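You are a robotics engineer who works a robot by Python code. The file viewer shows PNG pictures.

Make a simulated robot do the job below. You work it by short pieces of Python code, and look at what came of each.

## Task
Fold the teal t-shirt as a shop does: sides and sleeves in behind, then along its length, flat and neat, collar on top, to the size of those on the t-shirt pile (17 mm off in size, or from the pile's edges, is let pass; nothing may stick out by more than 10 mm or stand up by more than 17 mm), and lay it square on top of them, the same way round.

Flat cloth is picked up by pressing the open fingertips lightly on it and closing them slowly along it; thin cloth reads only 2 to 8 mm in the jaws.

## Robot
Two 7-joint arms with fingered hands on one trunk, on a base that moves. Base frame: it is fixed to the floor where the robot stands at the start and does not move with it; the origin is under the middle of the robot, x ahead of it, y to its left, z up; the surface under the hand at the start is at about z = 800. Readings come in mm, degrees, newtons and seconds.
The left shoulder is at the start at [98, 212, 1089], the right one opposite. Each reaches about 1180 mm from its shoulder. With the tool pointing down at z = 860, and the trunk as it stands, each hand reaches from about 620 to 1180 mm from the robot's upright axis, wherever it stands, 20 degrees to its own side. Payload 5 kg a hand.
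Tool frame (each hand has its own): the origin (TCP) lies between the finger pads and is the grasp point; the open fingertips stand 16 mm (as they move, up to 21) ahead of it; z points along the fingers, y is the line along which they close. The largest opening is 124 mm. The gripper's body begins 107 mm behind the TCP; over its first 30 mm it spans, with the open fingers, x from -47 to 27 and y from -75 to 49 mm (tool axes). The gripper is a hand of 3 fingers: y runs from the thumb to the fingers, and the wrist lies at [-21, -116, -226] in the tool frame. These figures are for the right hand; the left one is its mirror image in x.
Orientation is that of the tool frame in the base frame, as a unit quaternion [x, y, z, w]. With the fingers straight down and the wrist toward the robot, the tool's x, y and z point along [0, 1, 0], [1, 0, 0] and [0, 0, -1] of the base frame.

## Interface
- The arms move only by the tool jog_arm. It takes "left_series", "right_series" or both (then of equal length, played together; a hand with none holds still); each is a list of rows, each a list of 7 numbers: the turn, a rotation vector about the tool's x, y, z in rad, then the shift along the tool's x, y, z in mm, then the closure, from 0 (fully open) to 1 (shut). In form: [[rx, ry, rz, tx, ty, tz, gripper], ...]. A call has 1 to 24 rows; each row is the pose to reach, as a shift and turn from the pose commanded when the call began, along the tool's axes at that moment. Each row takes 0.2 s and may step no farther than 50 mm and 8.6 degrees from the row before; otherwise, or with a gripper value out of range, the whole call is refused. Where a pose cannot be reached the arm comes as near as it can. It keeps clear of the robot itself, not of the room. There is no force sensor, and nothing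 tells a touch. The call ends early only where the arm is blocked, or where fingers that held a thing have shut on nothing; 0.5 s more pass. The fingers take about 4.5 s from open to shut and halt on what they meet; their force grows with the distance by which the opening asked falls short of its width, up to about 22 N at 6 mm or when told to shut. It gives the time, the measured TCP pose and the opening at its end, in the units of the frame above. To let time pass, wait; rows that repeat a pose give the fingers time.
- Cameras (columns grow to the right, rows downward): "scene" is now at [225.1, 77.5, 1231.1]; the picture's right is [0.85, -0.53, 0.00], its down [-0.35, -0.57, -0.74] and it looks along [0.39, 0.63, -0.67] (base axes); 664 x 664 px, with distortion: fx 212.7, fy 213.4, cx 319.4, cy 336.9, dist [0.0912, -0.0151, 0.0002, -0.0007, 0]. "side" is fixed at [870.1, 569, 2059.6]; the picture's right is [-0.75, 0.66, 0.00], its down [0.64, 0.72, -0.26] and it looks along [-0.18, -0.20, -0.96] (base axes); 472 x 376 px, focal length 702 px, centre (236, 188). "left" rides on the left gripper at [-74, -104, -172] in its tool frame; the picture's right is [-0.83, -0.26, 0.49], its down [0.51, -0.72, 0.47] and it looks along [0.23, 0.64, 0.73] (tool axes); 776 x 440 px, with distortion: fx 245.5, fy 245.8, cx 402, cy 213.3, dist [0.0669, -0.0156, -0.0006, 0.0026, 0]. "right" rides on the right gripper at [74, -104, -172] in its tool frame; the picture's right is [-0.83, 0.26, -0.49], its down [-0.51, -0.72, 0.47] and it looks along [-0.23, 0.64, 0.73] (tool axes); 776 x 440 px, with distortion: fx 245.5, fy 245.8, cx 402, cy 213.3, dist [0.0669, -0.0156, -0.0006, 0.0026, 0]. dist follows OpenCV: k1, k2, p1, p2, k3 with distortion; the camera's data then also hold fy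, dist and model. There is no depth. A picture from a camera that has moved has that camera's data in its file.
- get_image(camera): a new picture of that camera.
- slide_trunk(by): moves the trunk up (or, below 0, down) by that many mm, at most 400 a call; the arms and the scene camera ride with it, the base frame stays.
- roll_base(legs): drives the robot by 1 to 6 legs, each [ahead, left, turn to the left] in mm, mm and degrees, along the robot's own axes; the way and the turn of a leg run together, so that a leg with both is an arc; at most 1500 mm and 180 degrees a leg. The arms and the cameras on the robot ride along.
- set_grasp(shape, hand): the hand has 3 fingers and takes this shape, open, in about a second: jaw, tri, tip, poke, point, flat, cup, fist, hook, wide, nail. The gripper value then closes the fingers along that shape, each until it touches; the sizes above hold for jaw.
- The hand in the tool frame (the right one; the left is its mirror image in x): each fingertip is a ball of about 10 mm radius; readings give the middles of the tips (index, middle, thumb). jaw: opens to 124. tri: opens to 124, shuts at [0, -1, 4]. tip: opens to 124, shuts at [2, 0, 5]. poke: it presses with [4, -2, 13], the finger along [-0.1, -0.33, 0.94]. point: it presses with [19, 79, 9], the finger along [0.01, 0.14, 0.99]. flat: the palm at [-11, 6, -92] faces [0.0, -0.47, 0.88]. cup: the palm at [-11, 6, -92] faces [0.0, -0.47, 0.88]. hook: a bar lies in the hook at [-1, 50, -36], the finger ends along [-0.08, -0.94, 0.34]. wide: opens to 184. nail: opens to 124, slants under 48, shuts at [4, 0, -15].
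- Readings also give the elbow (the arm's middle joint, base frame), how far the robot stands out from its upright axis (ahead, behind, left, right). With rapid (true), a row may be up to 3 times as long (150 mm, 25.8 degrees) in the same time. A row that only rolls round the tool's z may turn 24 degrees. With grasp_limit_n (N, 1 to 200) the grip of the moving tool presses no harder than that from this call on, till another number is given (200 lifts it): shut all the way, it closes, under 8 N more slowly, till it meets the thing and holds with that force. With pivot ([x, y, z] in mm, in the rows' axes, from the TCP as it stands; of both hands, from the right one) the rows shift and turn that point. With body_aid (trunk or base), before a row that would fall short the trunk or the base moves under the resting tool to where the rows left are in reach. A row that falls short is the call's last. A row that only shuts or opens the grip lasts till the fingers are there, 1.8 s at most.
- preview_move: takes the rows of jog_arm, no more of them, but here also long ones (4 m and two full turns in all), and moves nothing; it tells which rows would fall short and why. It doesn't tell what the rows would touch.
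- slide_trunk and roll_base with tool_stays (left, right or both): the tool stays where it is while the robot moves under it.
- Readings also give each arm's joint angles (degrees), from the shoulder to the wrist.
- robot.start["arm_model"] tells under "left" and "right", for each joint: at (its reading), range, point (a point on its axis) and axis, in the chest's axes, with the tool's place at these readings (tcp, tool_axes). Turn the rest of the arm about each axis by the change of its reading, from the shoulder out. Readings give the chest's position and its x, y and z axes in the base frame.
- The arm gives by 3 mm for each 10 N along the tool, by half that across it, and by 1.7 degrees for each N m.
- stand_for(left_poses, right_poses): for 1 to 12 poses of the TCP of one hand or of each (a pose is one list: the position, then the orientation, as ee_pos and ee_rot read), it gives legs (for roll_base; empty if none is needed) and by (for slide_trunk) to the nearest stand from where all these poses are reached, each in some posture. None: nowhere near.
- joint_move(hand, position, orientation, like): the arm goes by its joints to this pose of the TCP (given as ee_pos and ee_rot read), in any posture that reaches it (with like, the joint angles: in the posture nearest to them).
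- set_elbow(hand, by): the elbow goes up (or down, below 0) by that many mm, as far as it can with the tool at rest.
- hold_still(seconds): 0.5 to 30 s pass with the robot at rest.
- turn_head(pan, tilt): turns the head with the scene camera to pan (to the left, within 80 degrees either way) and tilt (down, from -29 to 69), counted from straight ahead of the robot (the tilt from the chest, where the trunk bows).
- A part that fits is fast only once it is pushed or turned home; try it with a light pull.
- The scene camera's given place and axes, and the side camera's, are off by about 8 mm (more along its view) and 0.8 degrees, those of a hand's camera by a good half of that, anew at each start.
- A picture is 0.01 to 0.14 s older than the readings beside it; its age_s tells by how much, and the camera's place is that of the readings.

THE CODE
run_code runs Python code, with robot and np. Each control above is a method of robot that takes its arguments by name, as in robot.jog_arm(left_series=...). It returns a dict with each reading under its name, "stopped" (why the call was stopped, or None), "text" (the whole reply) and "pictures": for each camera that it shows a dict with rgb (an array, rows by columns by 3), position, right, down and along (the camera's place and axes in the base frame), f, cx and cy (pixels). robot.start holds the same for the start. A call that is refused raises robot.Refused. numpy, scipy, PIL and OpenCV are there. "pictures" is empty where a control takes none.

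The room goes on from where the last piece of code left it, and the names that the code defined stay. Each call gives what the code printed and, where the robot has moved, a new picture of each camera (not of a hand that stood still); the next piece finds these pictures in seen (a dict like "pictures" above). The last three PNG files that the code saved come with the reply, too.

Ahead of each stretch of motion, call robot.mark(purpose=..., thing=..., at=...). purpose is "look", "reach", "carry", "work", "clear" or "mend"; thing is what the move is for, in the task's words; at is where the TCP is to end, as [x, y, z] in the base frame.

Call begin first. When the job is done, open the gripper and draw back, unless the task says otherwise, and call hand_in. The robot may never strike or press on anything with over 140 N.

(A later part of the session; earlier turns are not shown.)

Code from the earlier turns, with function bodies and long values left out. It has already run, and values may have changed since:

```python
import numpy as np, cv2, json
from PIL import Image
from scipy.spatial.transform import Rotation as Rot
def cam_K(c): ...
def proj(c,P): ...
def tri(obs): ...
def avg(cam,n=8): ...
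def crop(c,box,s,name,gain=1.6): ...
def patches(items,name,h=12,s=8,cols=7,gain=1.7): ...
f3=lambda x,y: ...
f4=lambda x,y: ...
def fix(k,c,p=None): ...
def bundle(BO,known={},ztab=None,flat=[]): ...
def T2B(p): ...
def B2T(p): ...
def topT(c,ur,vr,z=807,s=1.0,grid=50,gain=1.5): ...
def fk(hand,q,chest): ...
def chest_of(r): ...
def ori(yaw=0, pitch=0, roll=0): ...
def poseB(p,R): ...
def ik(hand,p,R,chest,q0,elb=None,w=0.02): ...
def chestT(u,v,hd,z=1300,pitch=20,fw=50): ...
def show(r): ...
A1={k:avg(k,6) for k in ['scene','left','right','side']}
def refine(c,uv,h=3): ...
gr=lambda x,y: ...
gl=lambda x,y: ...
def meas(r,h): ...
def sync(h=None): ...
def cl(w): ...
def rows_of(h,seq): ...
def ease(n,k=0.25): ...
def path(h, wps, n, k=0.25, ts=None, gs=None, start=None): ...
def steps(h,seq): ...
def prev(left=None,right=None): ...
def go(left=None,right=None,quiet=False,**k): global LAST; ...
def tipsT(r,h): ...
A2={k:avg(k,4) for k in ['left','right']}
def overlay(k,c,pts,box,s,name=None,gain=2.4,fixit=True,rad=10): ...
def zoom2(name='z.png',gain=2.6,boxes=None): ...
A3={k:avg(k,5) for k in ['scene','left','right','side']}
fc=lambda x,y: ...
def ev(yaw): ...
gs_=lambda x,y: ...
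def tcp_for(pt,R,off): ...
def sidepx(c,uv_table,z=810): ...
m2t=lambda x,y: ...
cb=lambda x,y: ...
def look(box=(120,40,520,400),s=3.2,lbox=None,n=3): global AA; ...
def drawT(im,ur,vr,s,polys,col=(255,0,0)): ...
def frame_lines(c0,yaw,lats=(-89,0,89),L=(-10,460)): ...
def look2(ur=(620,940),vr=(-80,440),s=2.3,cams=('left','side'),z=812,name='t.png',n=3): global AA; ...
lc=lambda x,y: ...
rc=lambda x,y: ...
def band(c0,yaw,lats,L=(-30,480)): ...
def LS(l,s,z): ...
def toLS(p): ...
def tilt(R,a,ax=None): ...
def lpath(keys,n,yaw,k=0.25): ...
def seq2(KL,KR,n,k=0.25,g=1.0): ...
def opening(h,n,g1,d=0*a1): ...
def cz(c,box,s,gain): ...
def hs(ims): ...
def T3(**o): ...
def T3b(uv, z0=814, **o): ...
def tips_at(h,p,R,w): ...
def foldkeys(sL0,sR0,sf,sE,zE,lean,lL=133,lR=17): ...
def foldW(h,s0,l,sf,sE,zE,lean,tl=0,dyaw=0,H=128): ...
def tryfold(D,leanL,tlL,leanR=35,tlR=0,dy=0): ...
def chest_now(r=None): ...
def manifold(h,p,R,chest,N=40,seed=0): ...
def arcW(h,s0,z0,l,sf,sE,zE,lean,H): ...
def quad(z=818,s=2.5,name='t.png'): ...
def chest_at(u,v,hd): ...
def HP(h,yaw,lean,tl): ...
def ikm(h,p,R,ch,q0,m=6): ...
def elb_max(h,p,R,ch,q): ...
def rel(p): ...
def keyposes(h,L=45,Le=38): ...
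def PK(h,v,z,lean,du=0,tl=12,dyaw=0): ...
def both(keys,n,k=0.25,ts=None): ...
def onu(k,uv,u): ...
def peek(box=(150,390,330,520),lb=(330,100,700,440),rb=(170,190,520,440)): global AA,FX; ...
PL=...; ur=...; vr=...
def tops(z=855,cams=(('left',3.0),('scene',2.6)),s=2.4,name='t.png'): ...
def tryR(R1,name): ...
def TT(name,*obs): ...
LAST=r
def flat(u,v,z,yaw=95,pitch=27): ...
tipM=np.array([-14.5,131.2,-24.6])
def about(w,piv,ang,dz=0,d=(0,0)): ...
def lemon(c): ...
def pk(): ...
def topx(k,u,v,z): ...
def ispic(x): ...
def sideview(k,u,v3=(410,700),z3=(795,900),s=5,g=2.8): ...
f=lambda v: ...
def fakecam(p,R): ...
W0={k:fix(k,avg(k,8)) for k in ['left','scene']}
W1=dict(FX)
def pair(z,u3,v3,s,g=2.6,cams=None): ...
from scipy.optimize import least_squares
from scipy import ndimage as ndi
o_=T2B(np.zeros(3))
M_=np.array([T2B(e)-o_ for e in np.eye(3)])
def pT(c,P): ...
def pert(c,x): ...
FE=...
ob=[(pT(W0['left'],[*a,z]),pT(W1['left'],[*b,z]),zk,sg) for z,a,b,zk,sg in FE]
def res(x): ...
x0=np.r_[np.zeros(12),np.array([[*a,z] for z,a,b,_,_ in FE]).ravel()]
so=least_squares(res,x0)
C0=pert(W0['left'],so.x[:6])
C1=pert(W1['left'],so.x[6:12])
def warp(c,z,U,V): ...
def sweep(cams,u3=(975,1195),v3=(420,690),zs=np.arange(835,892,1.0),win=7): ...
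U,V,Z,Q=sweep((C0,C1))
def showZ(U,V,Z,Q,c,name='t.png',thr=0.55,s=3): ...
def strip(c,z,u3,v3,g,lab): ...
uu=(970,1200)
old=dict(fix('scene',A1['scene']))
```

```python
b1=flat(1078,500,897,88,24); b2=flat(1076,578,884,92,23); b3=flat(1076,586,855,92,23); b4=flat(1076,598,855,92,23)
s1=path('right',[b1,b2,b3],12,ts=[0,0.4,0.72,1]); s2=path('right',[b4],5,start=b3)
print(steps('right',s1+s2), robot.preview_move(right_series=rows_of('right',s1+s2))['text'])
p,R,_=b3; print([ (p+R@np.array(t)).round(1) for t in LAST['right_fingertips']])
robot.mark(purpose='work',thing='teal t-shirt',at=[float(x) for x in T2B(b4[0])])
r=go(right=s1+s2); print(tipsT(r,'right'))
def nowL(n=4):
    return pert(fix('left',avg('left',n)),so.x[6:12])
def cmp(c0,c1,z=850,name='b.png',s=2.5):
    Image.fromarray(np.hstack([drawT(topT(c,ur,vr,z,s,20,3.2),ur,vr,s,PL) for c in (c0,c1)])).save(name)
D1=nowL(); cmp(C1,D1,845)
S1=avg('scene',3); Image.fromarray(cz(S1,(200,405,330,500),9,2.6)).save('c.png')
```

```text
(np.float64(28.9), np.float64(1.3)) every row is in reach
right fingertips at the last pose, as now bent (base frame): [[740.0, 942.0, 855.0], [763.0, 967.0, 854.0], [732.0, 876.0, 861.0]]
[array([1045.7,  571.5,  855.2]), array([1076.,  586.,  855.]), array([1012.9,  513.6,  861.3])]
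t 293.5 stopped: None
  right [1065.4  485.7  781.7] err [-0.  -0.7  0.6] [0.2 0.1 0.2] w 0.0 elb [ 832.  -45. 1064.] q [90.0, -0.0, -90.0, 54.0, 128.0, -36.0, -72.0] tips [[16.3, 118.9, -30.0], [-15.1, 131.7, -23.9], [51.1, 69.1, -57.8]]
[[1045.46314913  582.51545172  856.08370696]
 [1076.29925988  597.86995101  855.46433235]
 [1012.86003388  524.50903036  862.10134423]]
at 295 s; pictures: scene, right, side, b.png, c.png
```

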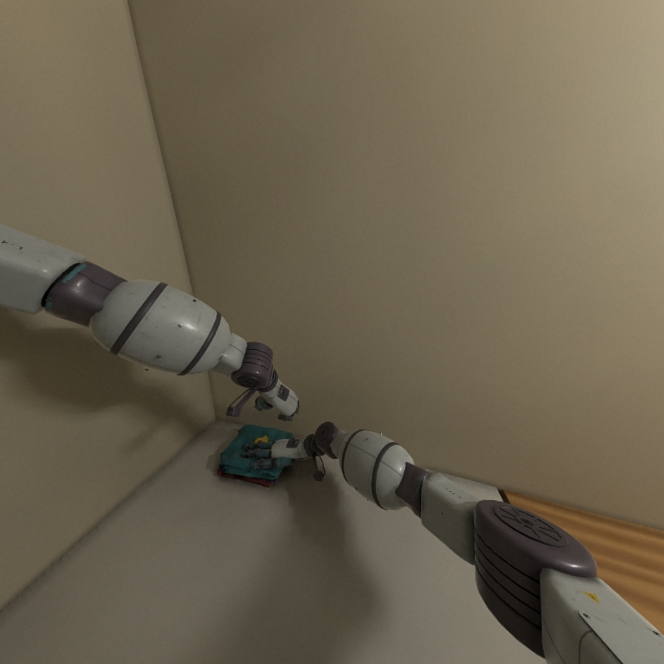

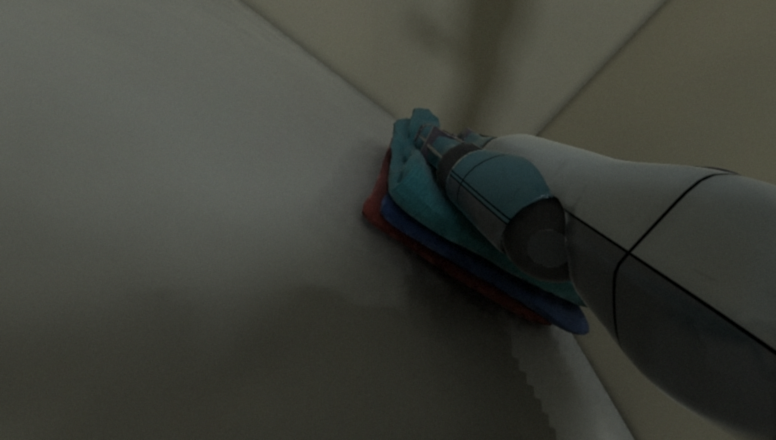

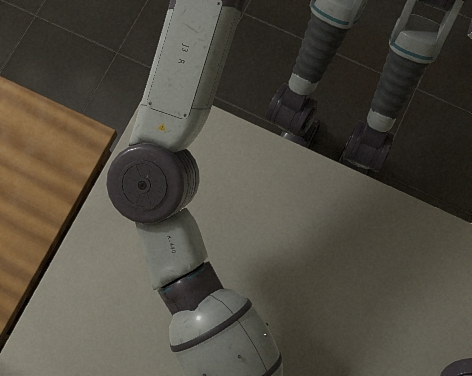

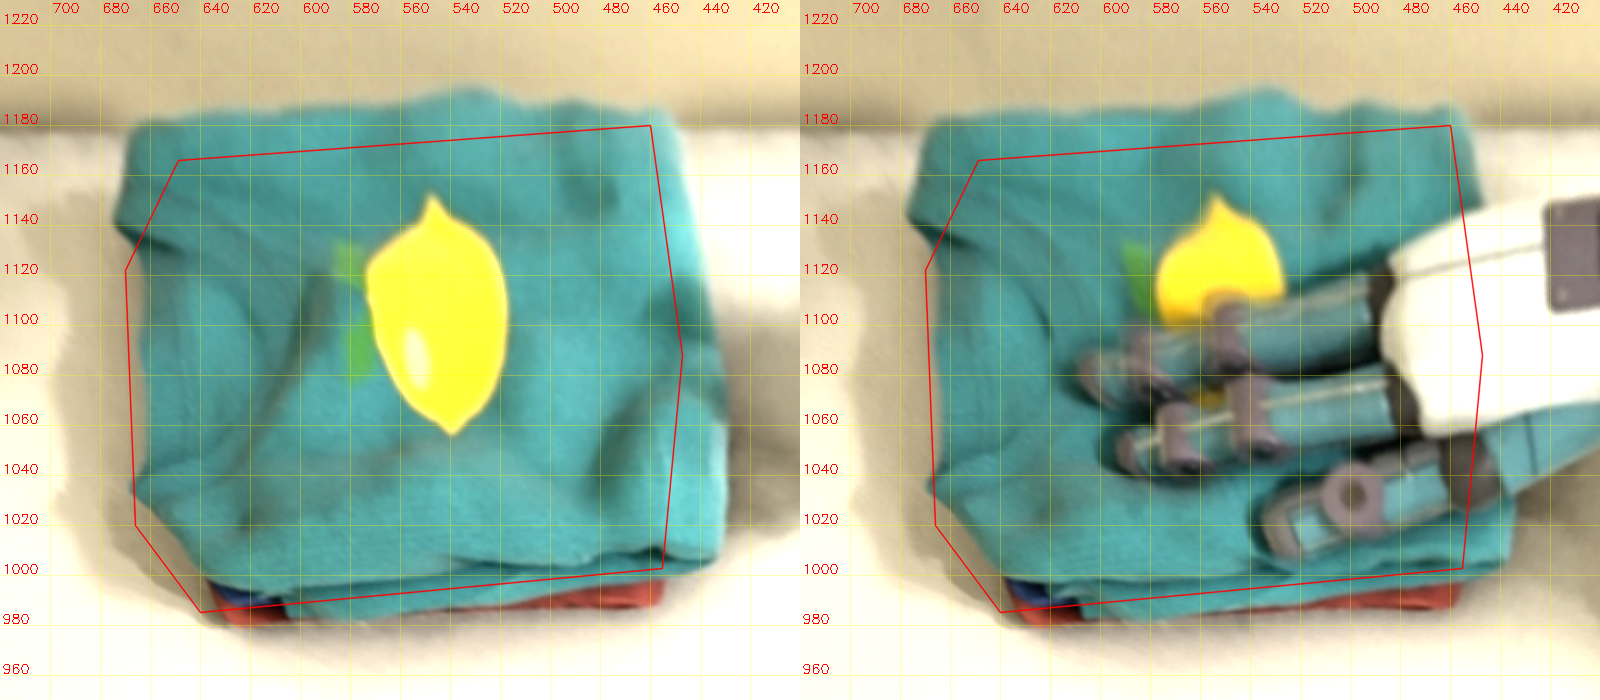

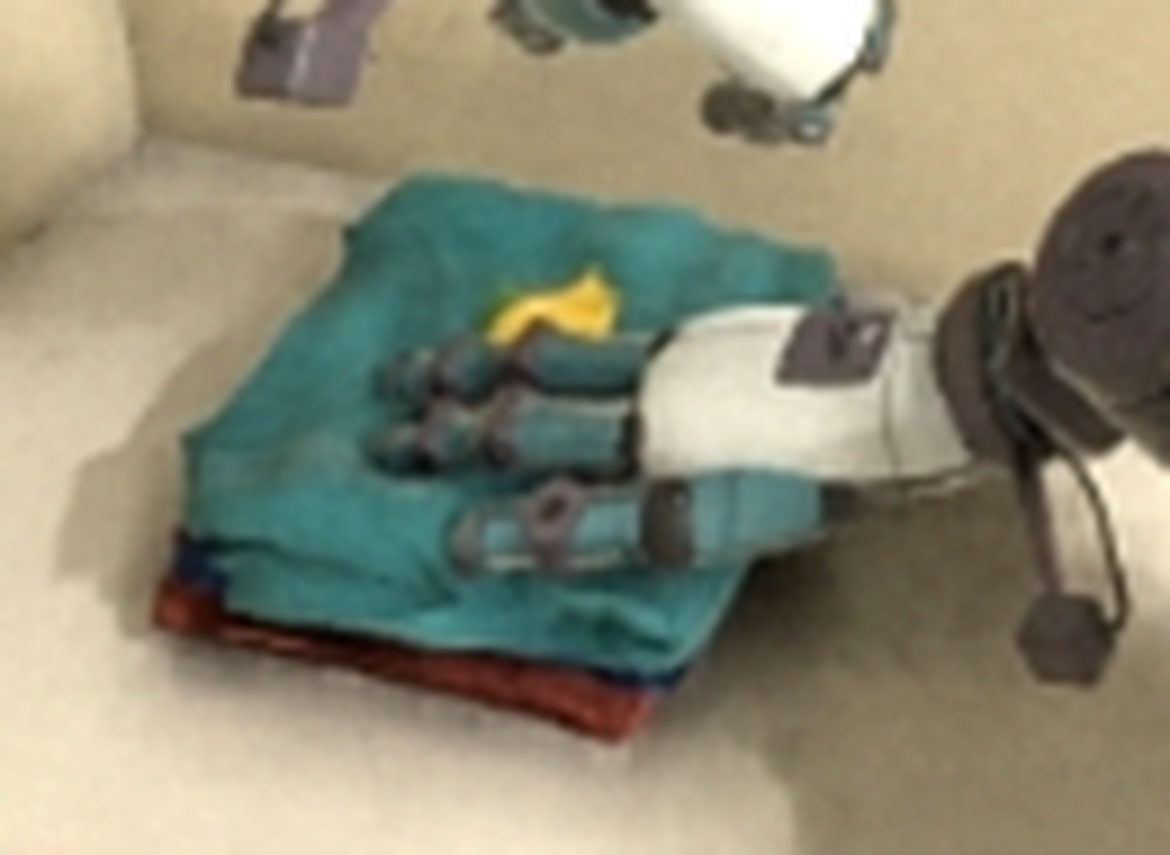

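```python
D1=nowL(8)
Image.fromarray(np.vstack([topT(c,(975,1040),(420,680),838,5.6,10,3.4) for c in (C1,D1)])).save('a.png')
Rr=avg('right',5); Image.fromarray(cz(Rr,(340,90,610,350),4.5,3.6)).save('b.png')
```

```text
at 295 s; pictures: a.png, b.png
```

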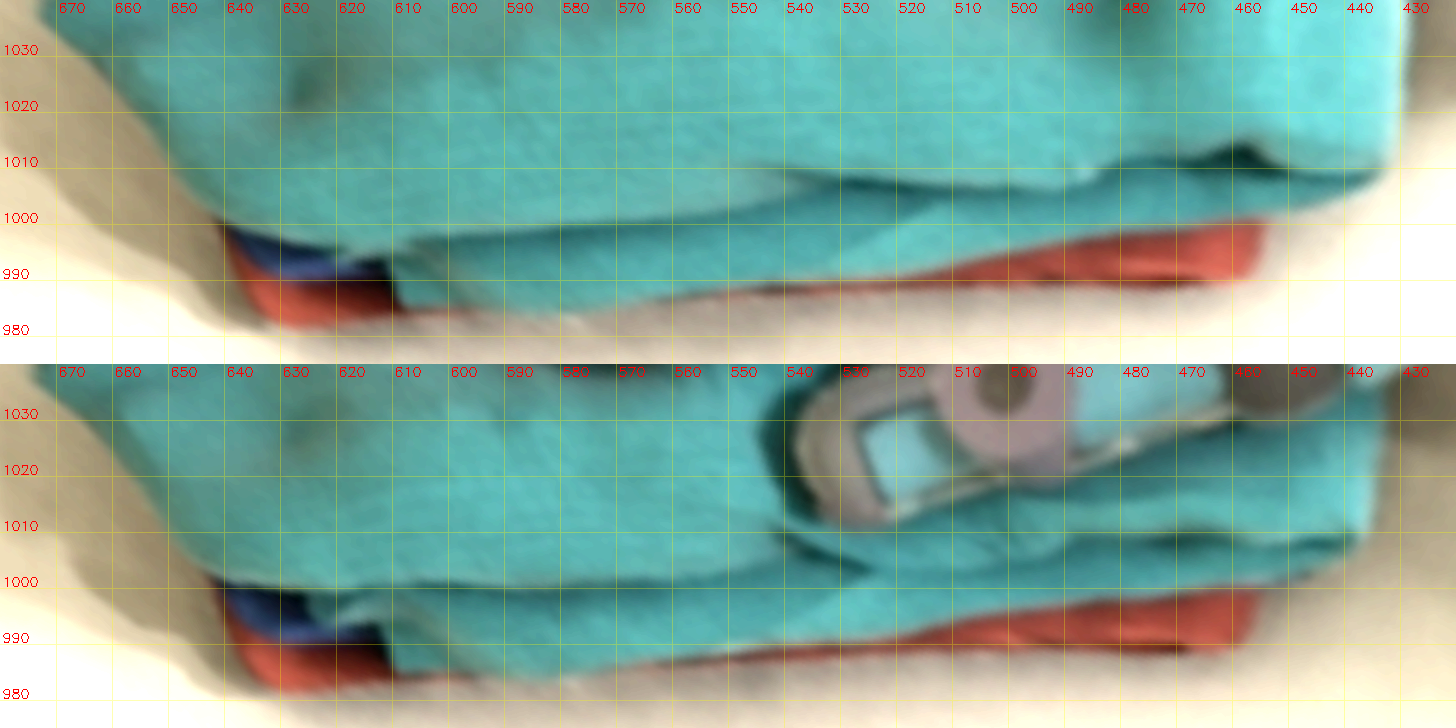

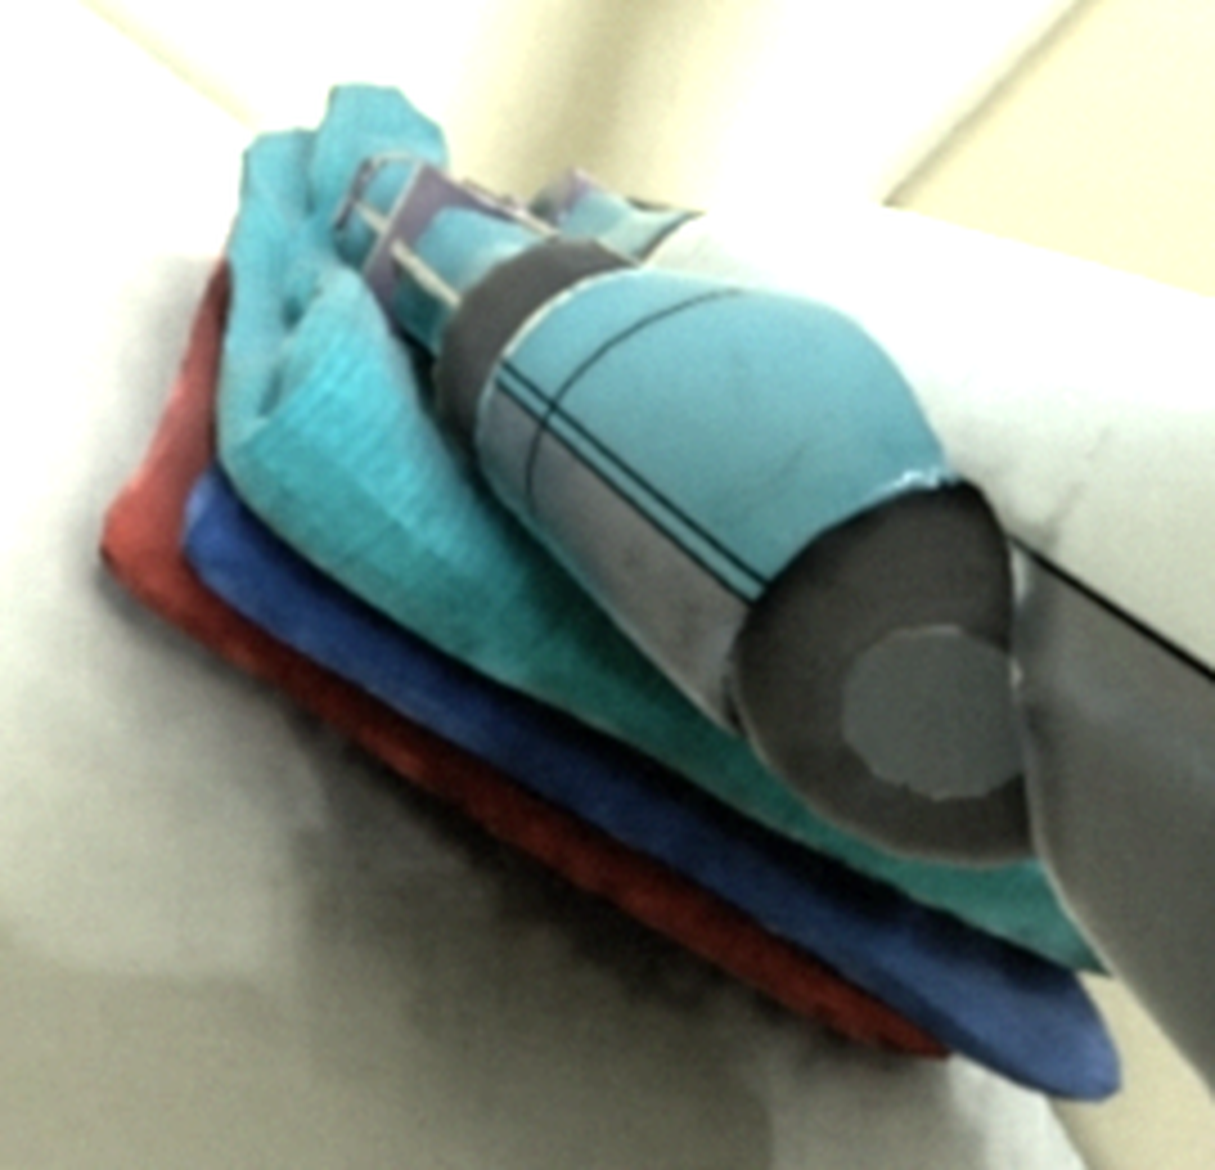

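```python
b5=flat(1076,600,852.5,92,23.5); b6=flat(1076,609,852.5,92,23.5)
s2=path('right',[b5,b6],6,ts=[0,0.35,1])
print(steps('right',s2), robot.preview_move(right_series=rows_of('right',s2))['text'])
robot.mark(purpose='work',thing='teal t-shirt',at=[float(x) for x in T2B(b6[0])])
r=go(right=s2); print(tipsT(r,'right'))
D2=nowL(8); cmp(D1,D2,845)
Image.fromarray(np.vstack([topT(c,(975,1040),(420,680),838,5.6,10,3.4) for c in (C1,D1,D2)])).save('a.png')
```

```text
(np.float64(3.1), np.float64(0.3)) every row is in reach
right fingertips at the last pose, as now bent (base frame): [[737.0, 951.0, 853.0], [759.0, 977.0, 852.0], [731.0, 889.0, 859.0]]
t 297.1 stopped: None
  right [1065.7  497.6  778.3] err [ 0.3 -0.5  0.7] [0.2 0.1 0.1] w 0.0 elb [ 829.  -30. 1059.] q [89.0, -2.0, -89.0, 52.0, 128.0, -37.0, -74.0] tips [[15.7, 118.2, -29.9], [-14.9, 130.6, -23.8], [47.5, 69.8, -57.4]]
[[1046.60483868  593.22731328  853.14985106]
 [1076.67637704  608.14637488  852.47592107]
 [1016.86957431  536.73082658  858.98174981]]
at 297 s; pictures: scene, right, side, b.png, a.png
```

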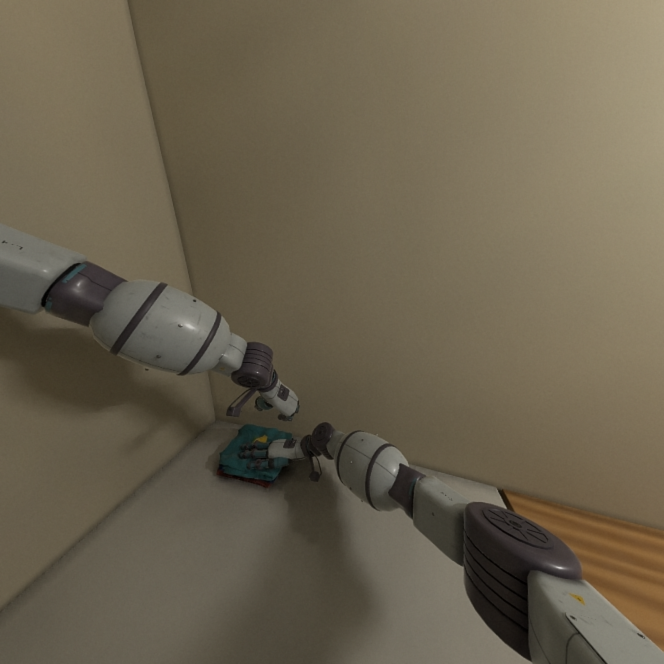

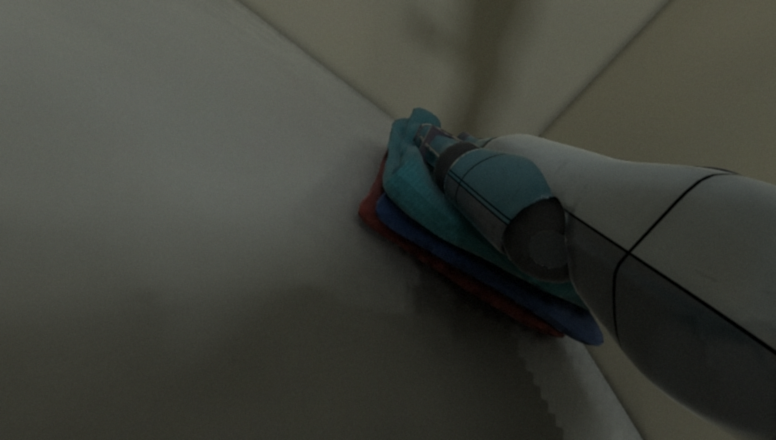

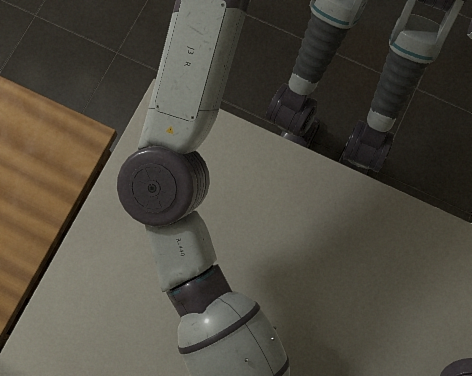

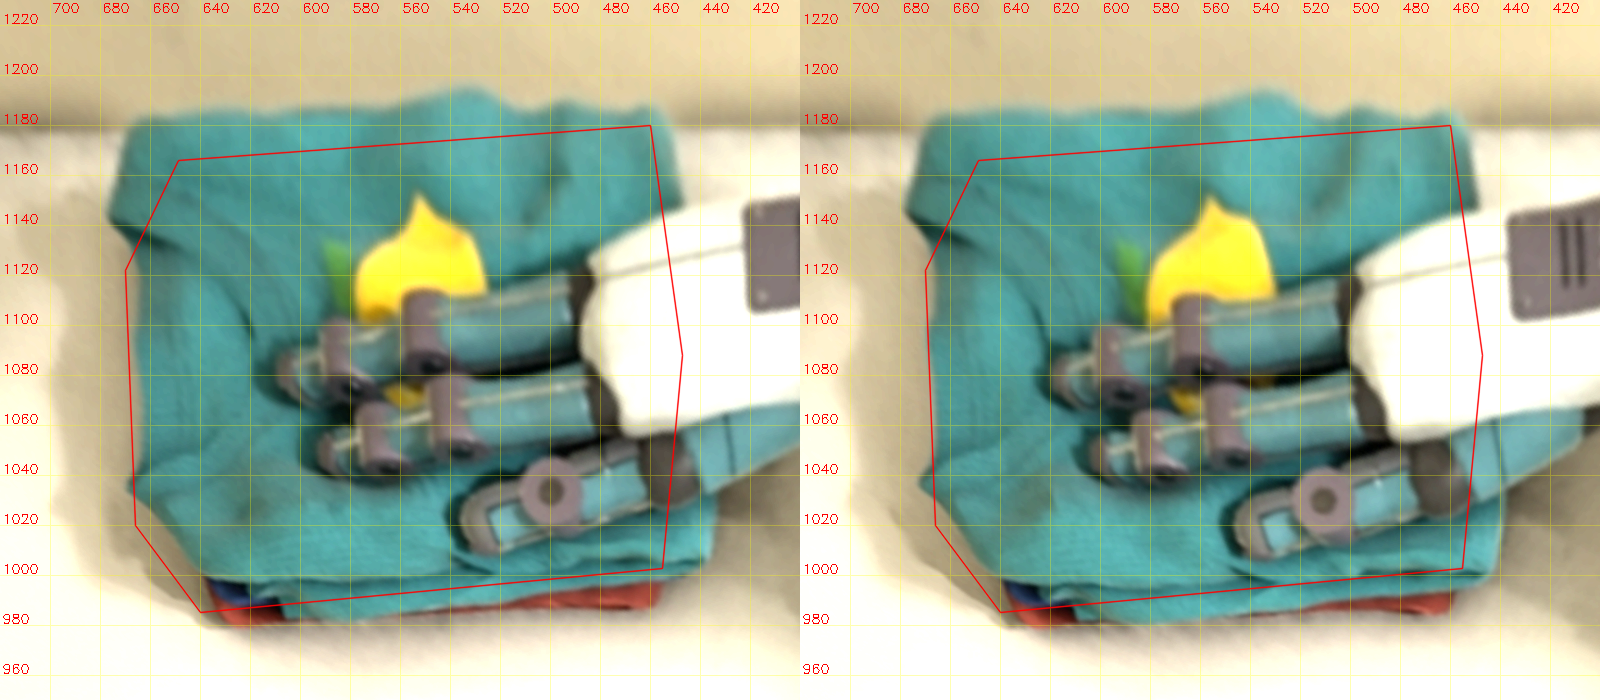

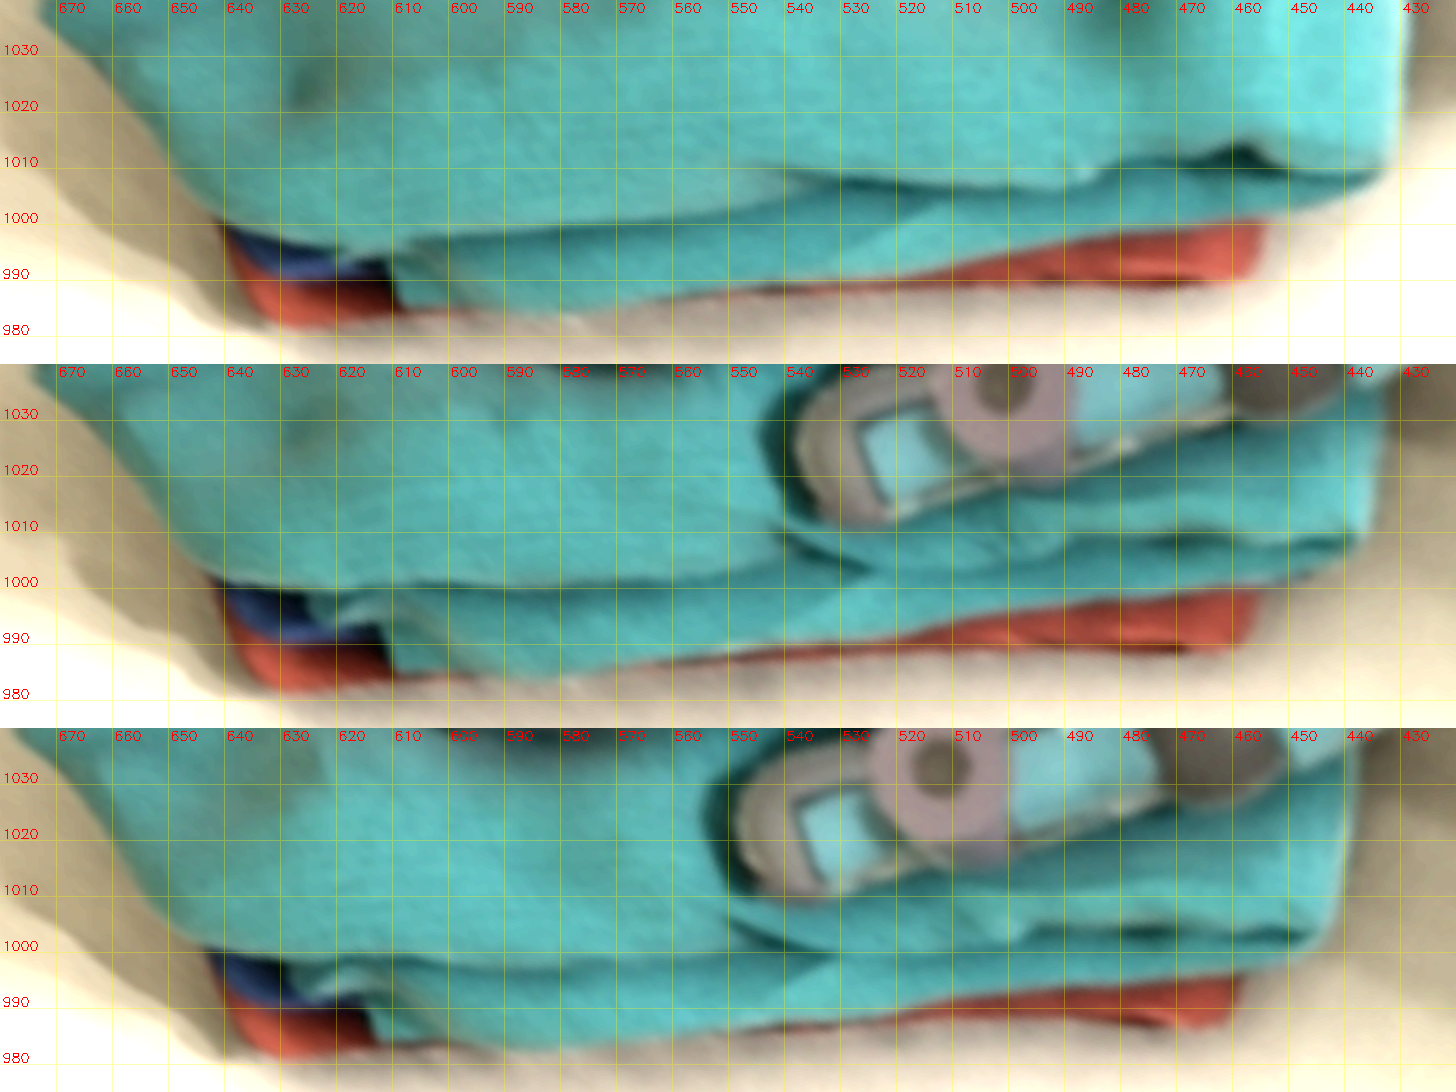

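```python
b7=flat(1076,607,885,92,24); b8=flat(1080,520,905,88,25); b9=flat(1085,400,900,84,25)
s2=path('right',[b7,b8,b9],13,ts=[0,0.3,0.6,1])
print(steps('right',s2), robot.preview_move(right_series=rows_of('right',s2))['text'])
robot.mark(purpose='clear',thing='teal t-shirt',at=[float(x) for x in T2B(b9[0])])
r=go(right=s2)
D3=nowL(8); cmp(C1,D3,850)
Image.fromarray(np.vstack([topT(c,(975,1040),(420,680),838,5.6,10,3.4) for c in (C1,D2,D3)])).save('a.png')
S1=avg('scene',4); Image.fromarray(cz(S1,(200,405,330,500),9,2.6)).save('c.png')
```

```text
(np.float64(34.8), np.float64(1.3)) every row is in reach
right fingertips at the last pose, as now bent (base frame): [[822.0, 765.0, 899.0], [847.0, 788.0, 899.0], [807.0, 703.0, 904.0]]
t 300.4 stopped: None
  right [1059.2  293.5  822.6] err [-0.  -0.1  0.3] [-0.1 -0.   0.1] w 119.1 elb [ 811. -254. 1098.] q [93.0, 25.0, -93.0, 82.0, 127.0, -27.0, -64.0] tips [[15.7, 117.2, -30.7], [-14.9, 129.8, -24.1], [50.8, 69.0, -58.3]]
at 300 s; pictures: scene, right, side, b.png, a.png, c.png
```

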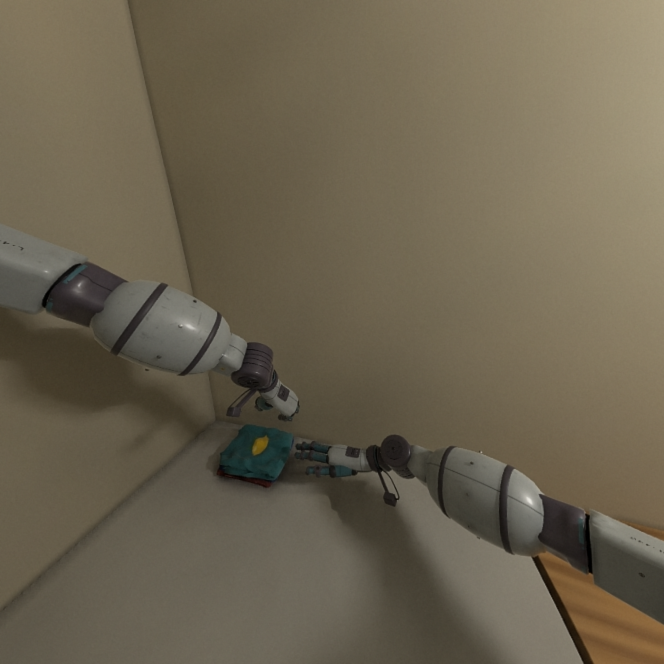

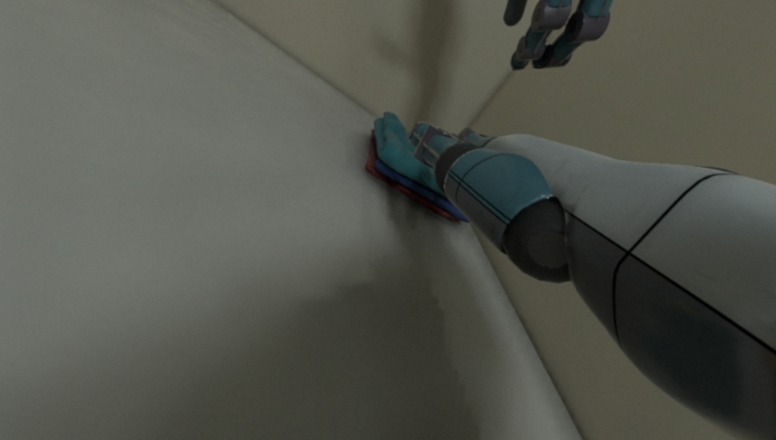

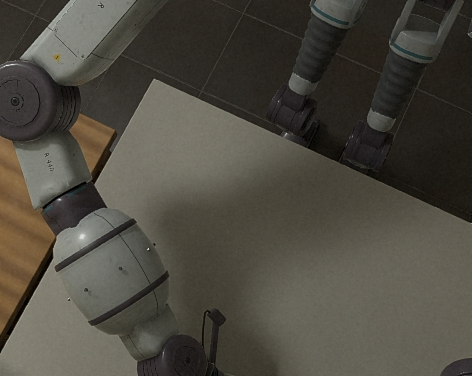

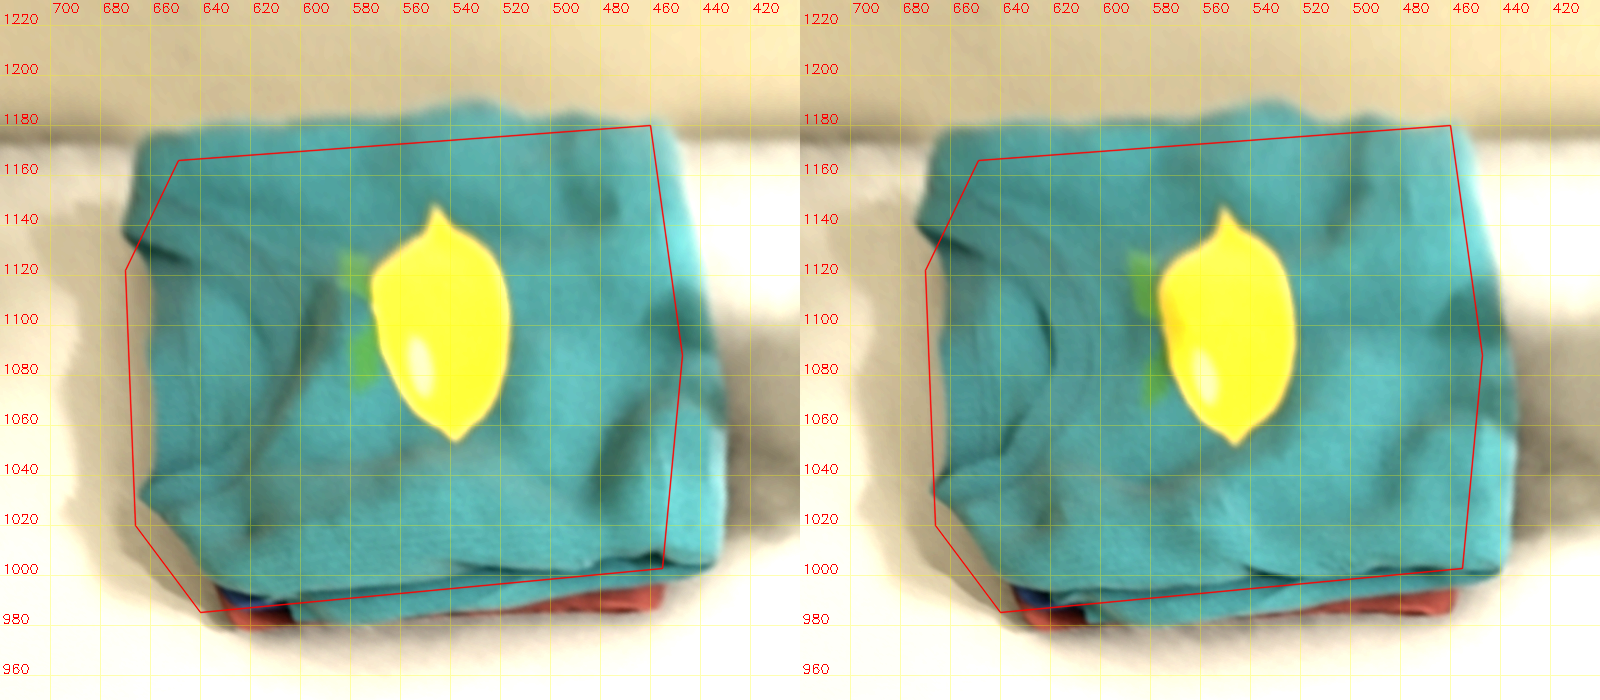

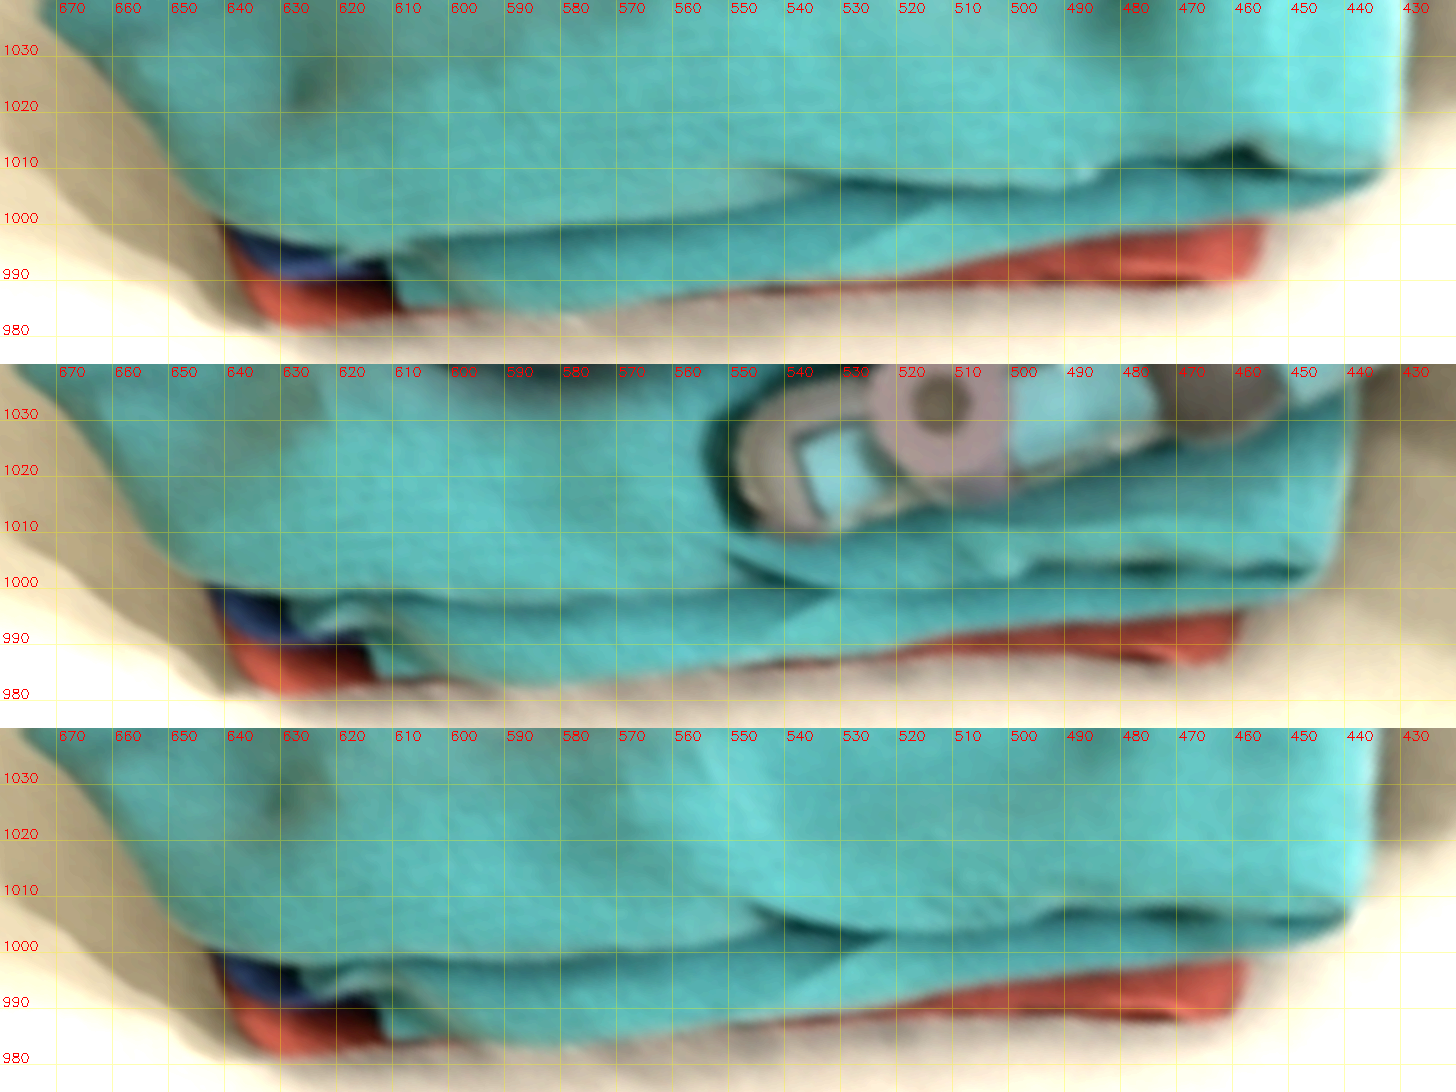

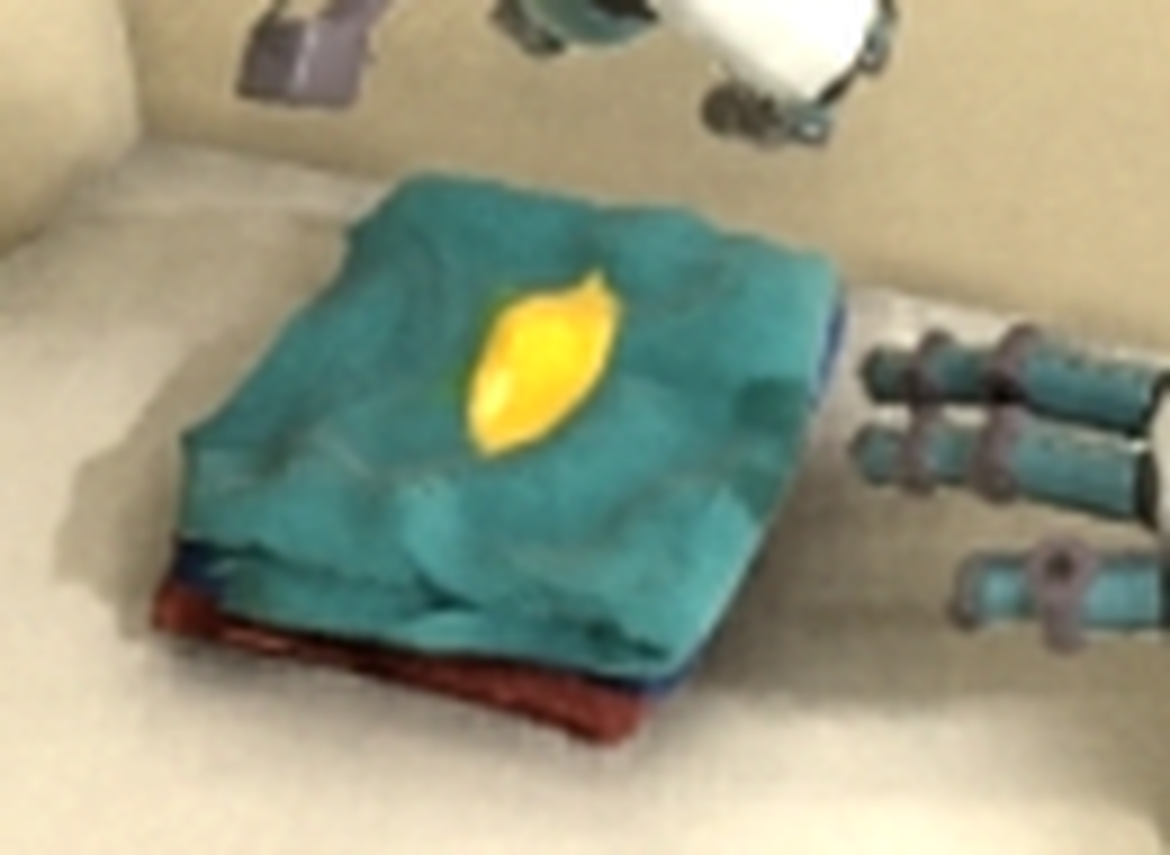

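```python
def flatR(u,v,z,yaw=0,pitch=25,roll=0):
    R=Rot.from_euler('z',yaw,degrees=True).as_matrix()@Rot.from_euler('x',roll,degrees=True).as_matrix()@ori(0,pitch)
    return (np.array([u,v,z])-R@tipM,R,0.0)
TP=np.array([[16.3,118.9,-30.0],[-14.5,131.2,-24.6],[51.1,69.1,-57.8]])
def info(w):
    p,R,_=w; print('tips',(p+TP@R.T).round(0).tolist(),'wrist',(p+R@np.array([-21,-116,-226])).round(0),'cam',(p+R@np.array([74,-104,-172])).round(0),'palm',(p+R@np.array([-11,6,-92])).round(0))
e1=flatR(1135,420,888,0,25,35); e2=flatR(1135,424,852.5,0,25,35); e3=flatR(1134,454,852.5,0,25,35)
for w in (e1,e2,e3): info(w)
s1=path('right',[e1,e2],22,ts=[0,0.85,1])
print(steps('right',s1)); print(robot.preview_move(right_series=rows_of('right',s1))['text'])
am=robot.start['arm_model']['right']; 
print([ (j['range']) for j in am['joints']] if 'joints' in am else am)
print(LAST['right_joint angles'])
```

```text
tips [[1122.0, 445.0, 905.0], [1135.0, 420.0, 888.0], [1065.0, 472.0, 929.0]] wrist [826. 370. 948.] cam [860. 473. 967.] palm [993. 418. 897.]
tips [[1122.0, 449.0, 870.0], [1135.0, 424.0, 852.0], [1065.0, 476.0, 893.0]] wrist [826. 374. 913.] cam [860. 477. 931.] palm [993. 422. 861.]
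tips [[1121.0, 479.0, 870.0], [1134.0, 454.0, 852.0], [1064.0, 506.0, 893.0]] wrist [825. 404. 913.] cam [859. 507. 931.] palm [992. 452. 861.]
(np.float64(17.9), np.float64(5.9))
every row is in reach
right fingertips at the last pose, as now bent (base frame): [[861.0, 846.0, 870.0], [883.0, 829.0, 851.0], [799.0, 849.0, 893.0]]
{'at': [138.01, 20.51, -82.59, 111.02, 67.83, -96.13, 87.47], 'range': [[-66.0, 170.0], [-23.0, 147.0], [-147.0, 147.0], [2.0, 144.0], [-164.0, 164.0], [-115.0, 115.0], [-172.0, 172.0]], 'point': [[20.0, -128.0, 0.0], [20.0, -211.7, 0.0], [109.9, -262.0, 99.9], [324.7, -346.0, 345.4], [333.7, -205.5, 383.3], [304.5, 92.6, 404.9], [357.0, 93.0, 388.6]], 'axis': [[0.0, -1.0, 0.0], [0.7433, 0.0, -0.669], [0.6266, -0.3503, 0.6962], [-0.7673, -0.1207, 0.6298], [-0.0972, 0.9927, 0.0719], [0.2974, -0.0399, 0.9539], [0.9547, 0.0075, -0.2974]], 'slides': [False, False, False, False, False, False, False], 'tcp': [529.9, 115.6, 289.3], 'tool_axes': [[-0.0084, 1.0, -0.0017], [0.812, 0.0078, 0.5836], [0.5835, 0.0035, -0.8121]]}
[93.1, 25.0, -92.8, 82.2, 126.7, -27.1, -64.5]
at 300 s; pictures: scene, side
```

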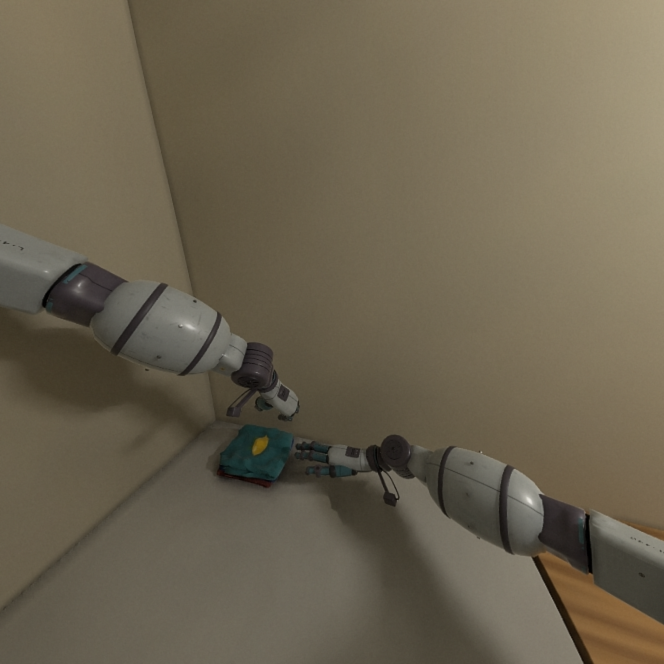

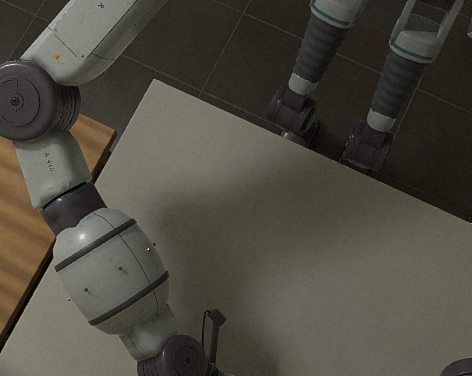

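```python
e1=flatR(1135,416,886,0,25,35)
em=flatR(1110,402,902,42,25,14)
s1=path('right',[em,e1],20,ts=[0,0.5,1])
print(steps('right',s1)); print(robot.preview_move(right_series=rows_of('right',s1))['text'])
robot.mark(purpose='reach',thing='teal t-shirt',at=[float(x) for x in T2B(e1[0])])
r=go(right=s1); print(tipsT(r,'right'))
D4=nowL(5)
Image.fromarray(np.hstack([topT(D4,(950,1200),(380,560),z,3.6,20,3.2) for z in (850,886)])).save('b.png')
Rr=avg('right',5); Image.fromarray(cz(Rr,(200,40,620,330),3.4,3.6)).save('a.png')
```

```text
(np.float64(16.4), np.float64(5.7))
every row is in reach
right fingertips at the last pose, as now bent (base frame): [[864.0, 839.0, 904.0], [886.0, 822.0, 885.0], [802.0, 842.0, 927.0]]
t 305.0 stopped: stopped in row 13 (right hand): the arm was blocked; the commanded pose is now the measured one
  right [1009.5  368.2  832. ] err [ -17.  -104.2    1.4] [-16.3  -6.   33.6] w 119.1 elb [ 674. -187.  890.] q [59.0, 16.0, -62.0, 103.0, 11.0, -45.0, 50.0] tips [[16.0, 118.9, -31.2], [-14.9, 131.3, -23.9], [50.8, 69.0, -58.3]]
t: 305.0
left_ee_pos: [797.0, 848.0, 1027.0]
left_ee_rot: [0.871, 0.299, 0.209, -0.33]
left_width: 49.5
left_shape: jaw
left_fingertips: [[-9.1, 35.0, 5.5], [15.8, 34.3, 5.2], [-0.7, -36.2, 2.4]]
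left_joint angles: [-16.1, 135.6, 21.3, 116.7, -112.1, 33.2, 172.1]
left_elbow: [357.0, 871.9, 1509.0]
right_ee_pos: [789.2, 729.3, 832.0]
right_ee_rot: [0.307, 0.913, 0.256, -0.082]
right_width: 119.1
right_shape: flat
right_fingertips: [[16.0, 118.9, -31.2], [-14.9, 131.3, -23.9], [50.8, 69.0, -58.3]]
right_joint angles: [59.2, 16.3, -61.5, 103.0, 10.6, -44.8, 50.5]
right_elbow: [694.0, 88.1, 890.1]
right joints allow a turn about the tool's z of: [120.0, -190.0]
trunk travel left (down, up): [-458.0, 105.0]
robot x, y, heading: [257.6, 255.6, 21.8]
stands out: [800.0, 260.0, 630.0, 400.0]
chest position: [301.4, 272.4, 1274.6]
chest axes: [[0.8434, 0.3355, -0.4197], [-0.3697, 0.9291, -0.0002], [0.3899, 0.1554, 0.9077]]
head pan, tilt: [18.1, 18.0]
stopped in row 13 (right hand): the arm was blocked; the commanded pose is now the measured one
[[1091.79400976  413.01154457  913.19187383]
 [1120.01800609  397.07949384  902.63555863]
 [1026.69533603  407.78864877  926.24346521]]
at 305 s; pictures: scene, right, side, b.png, a.png
```

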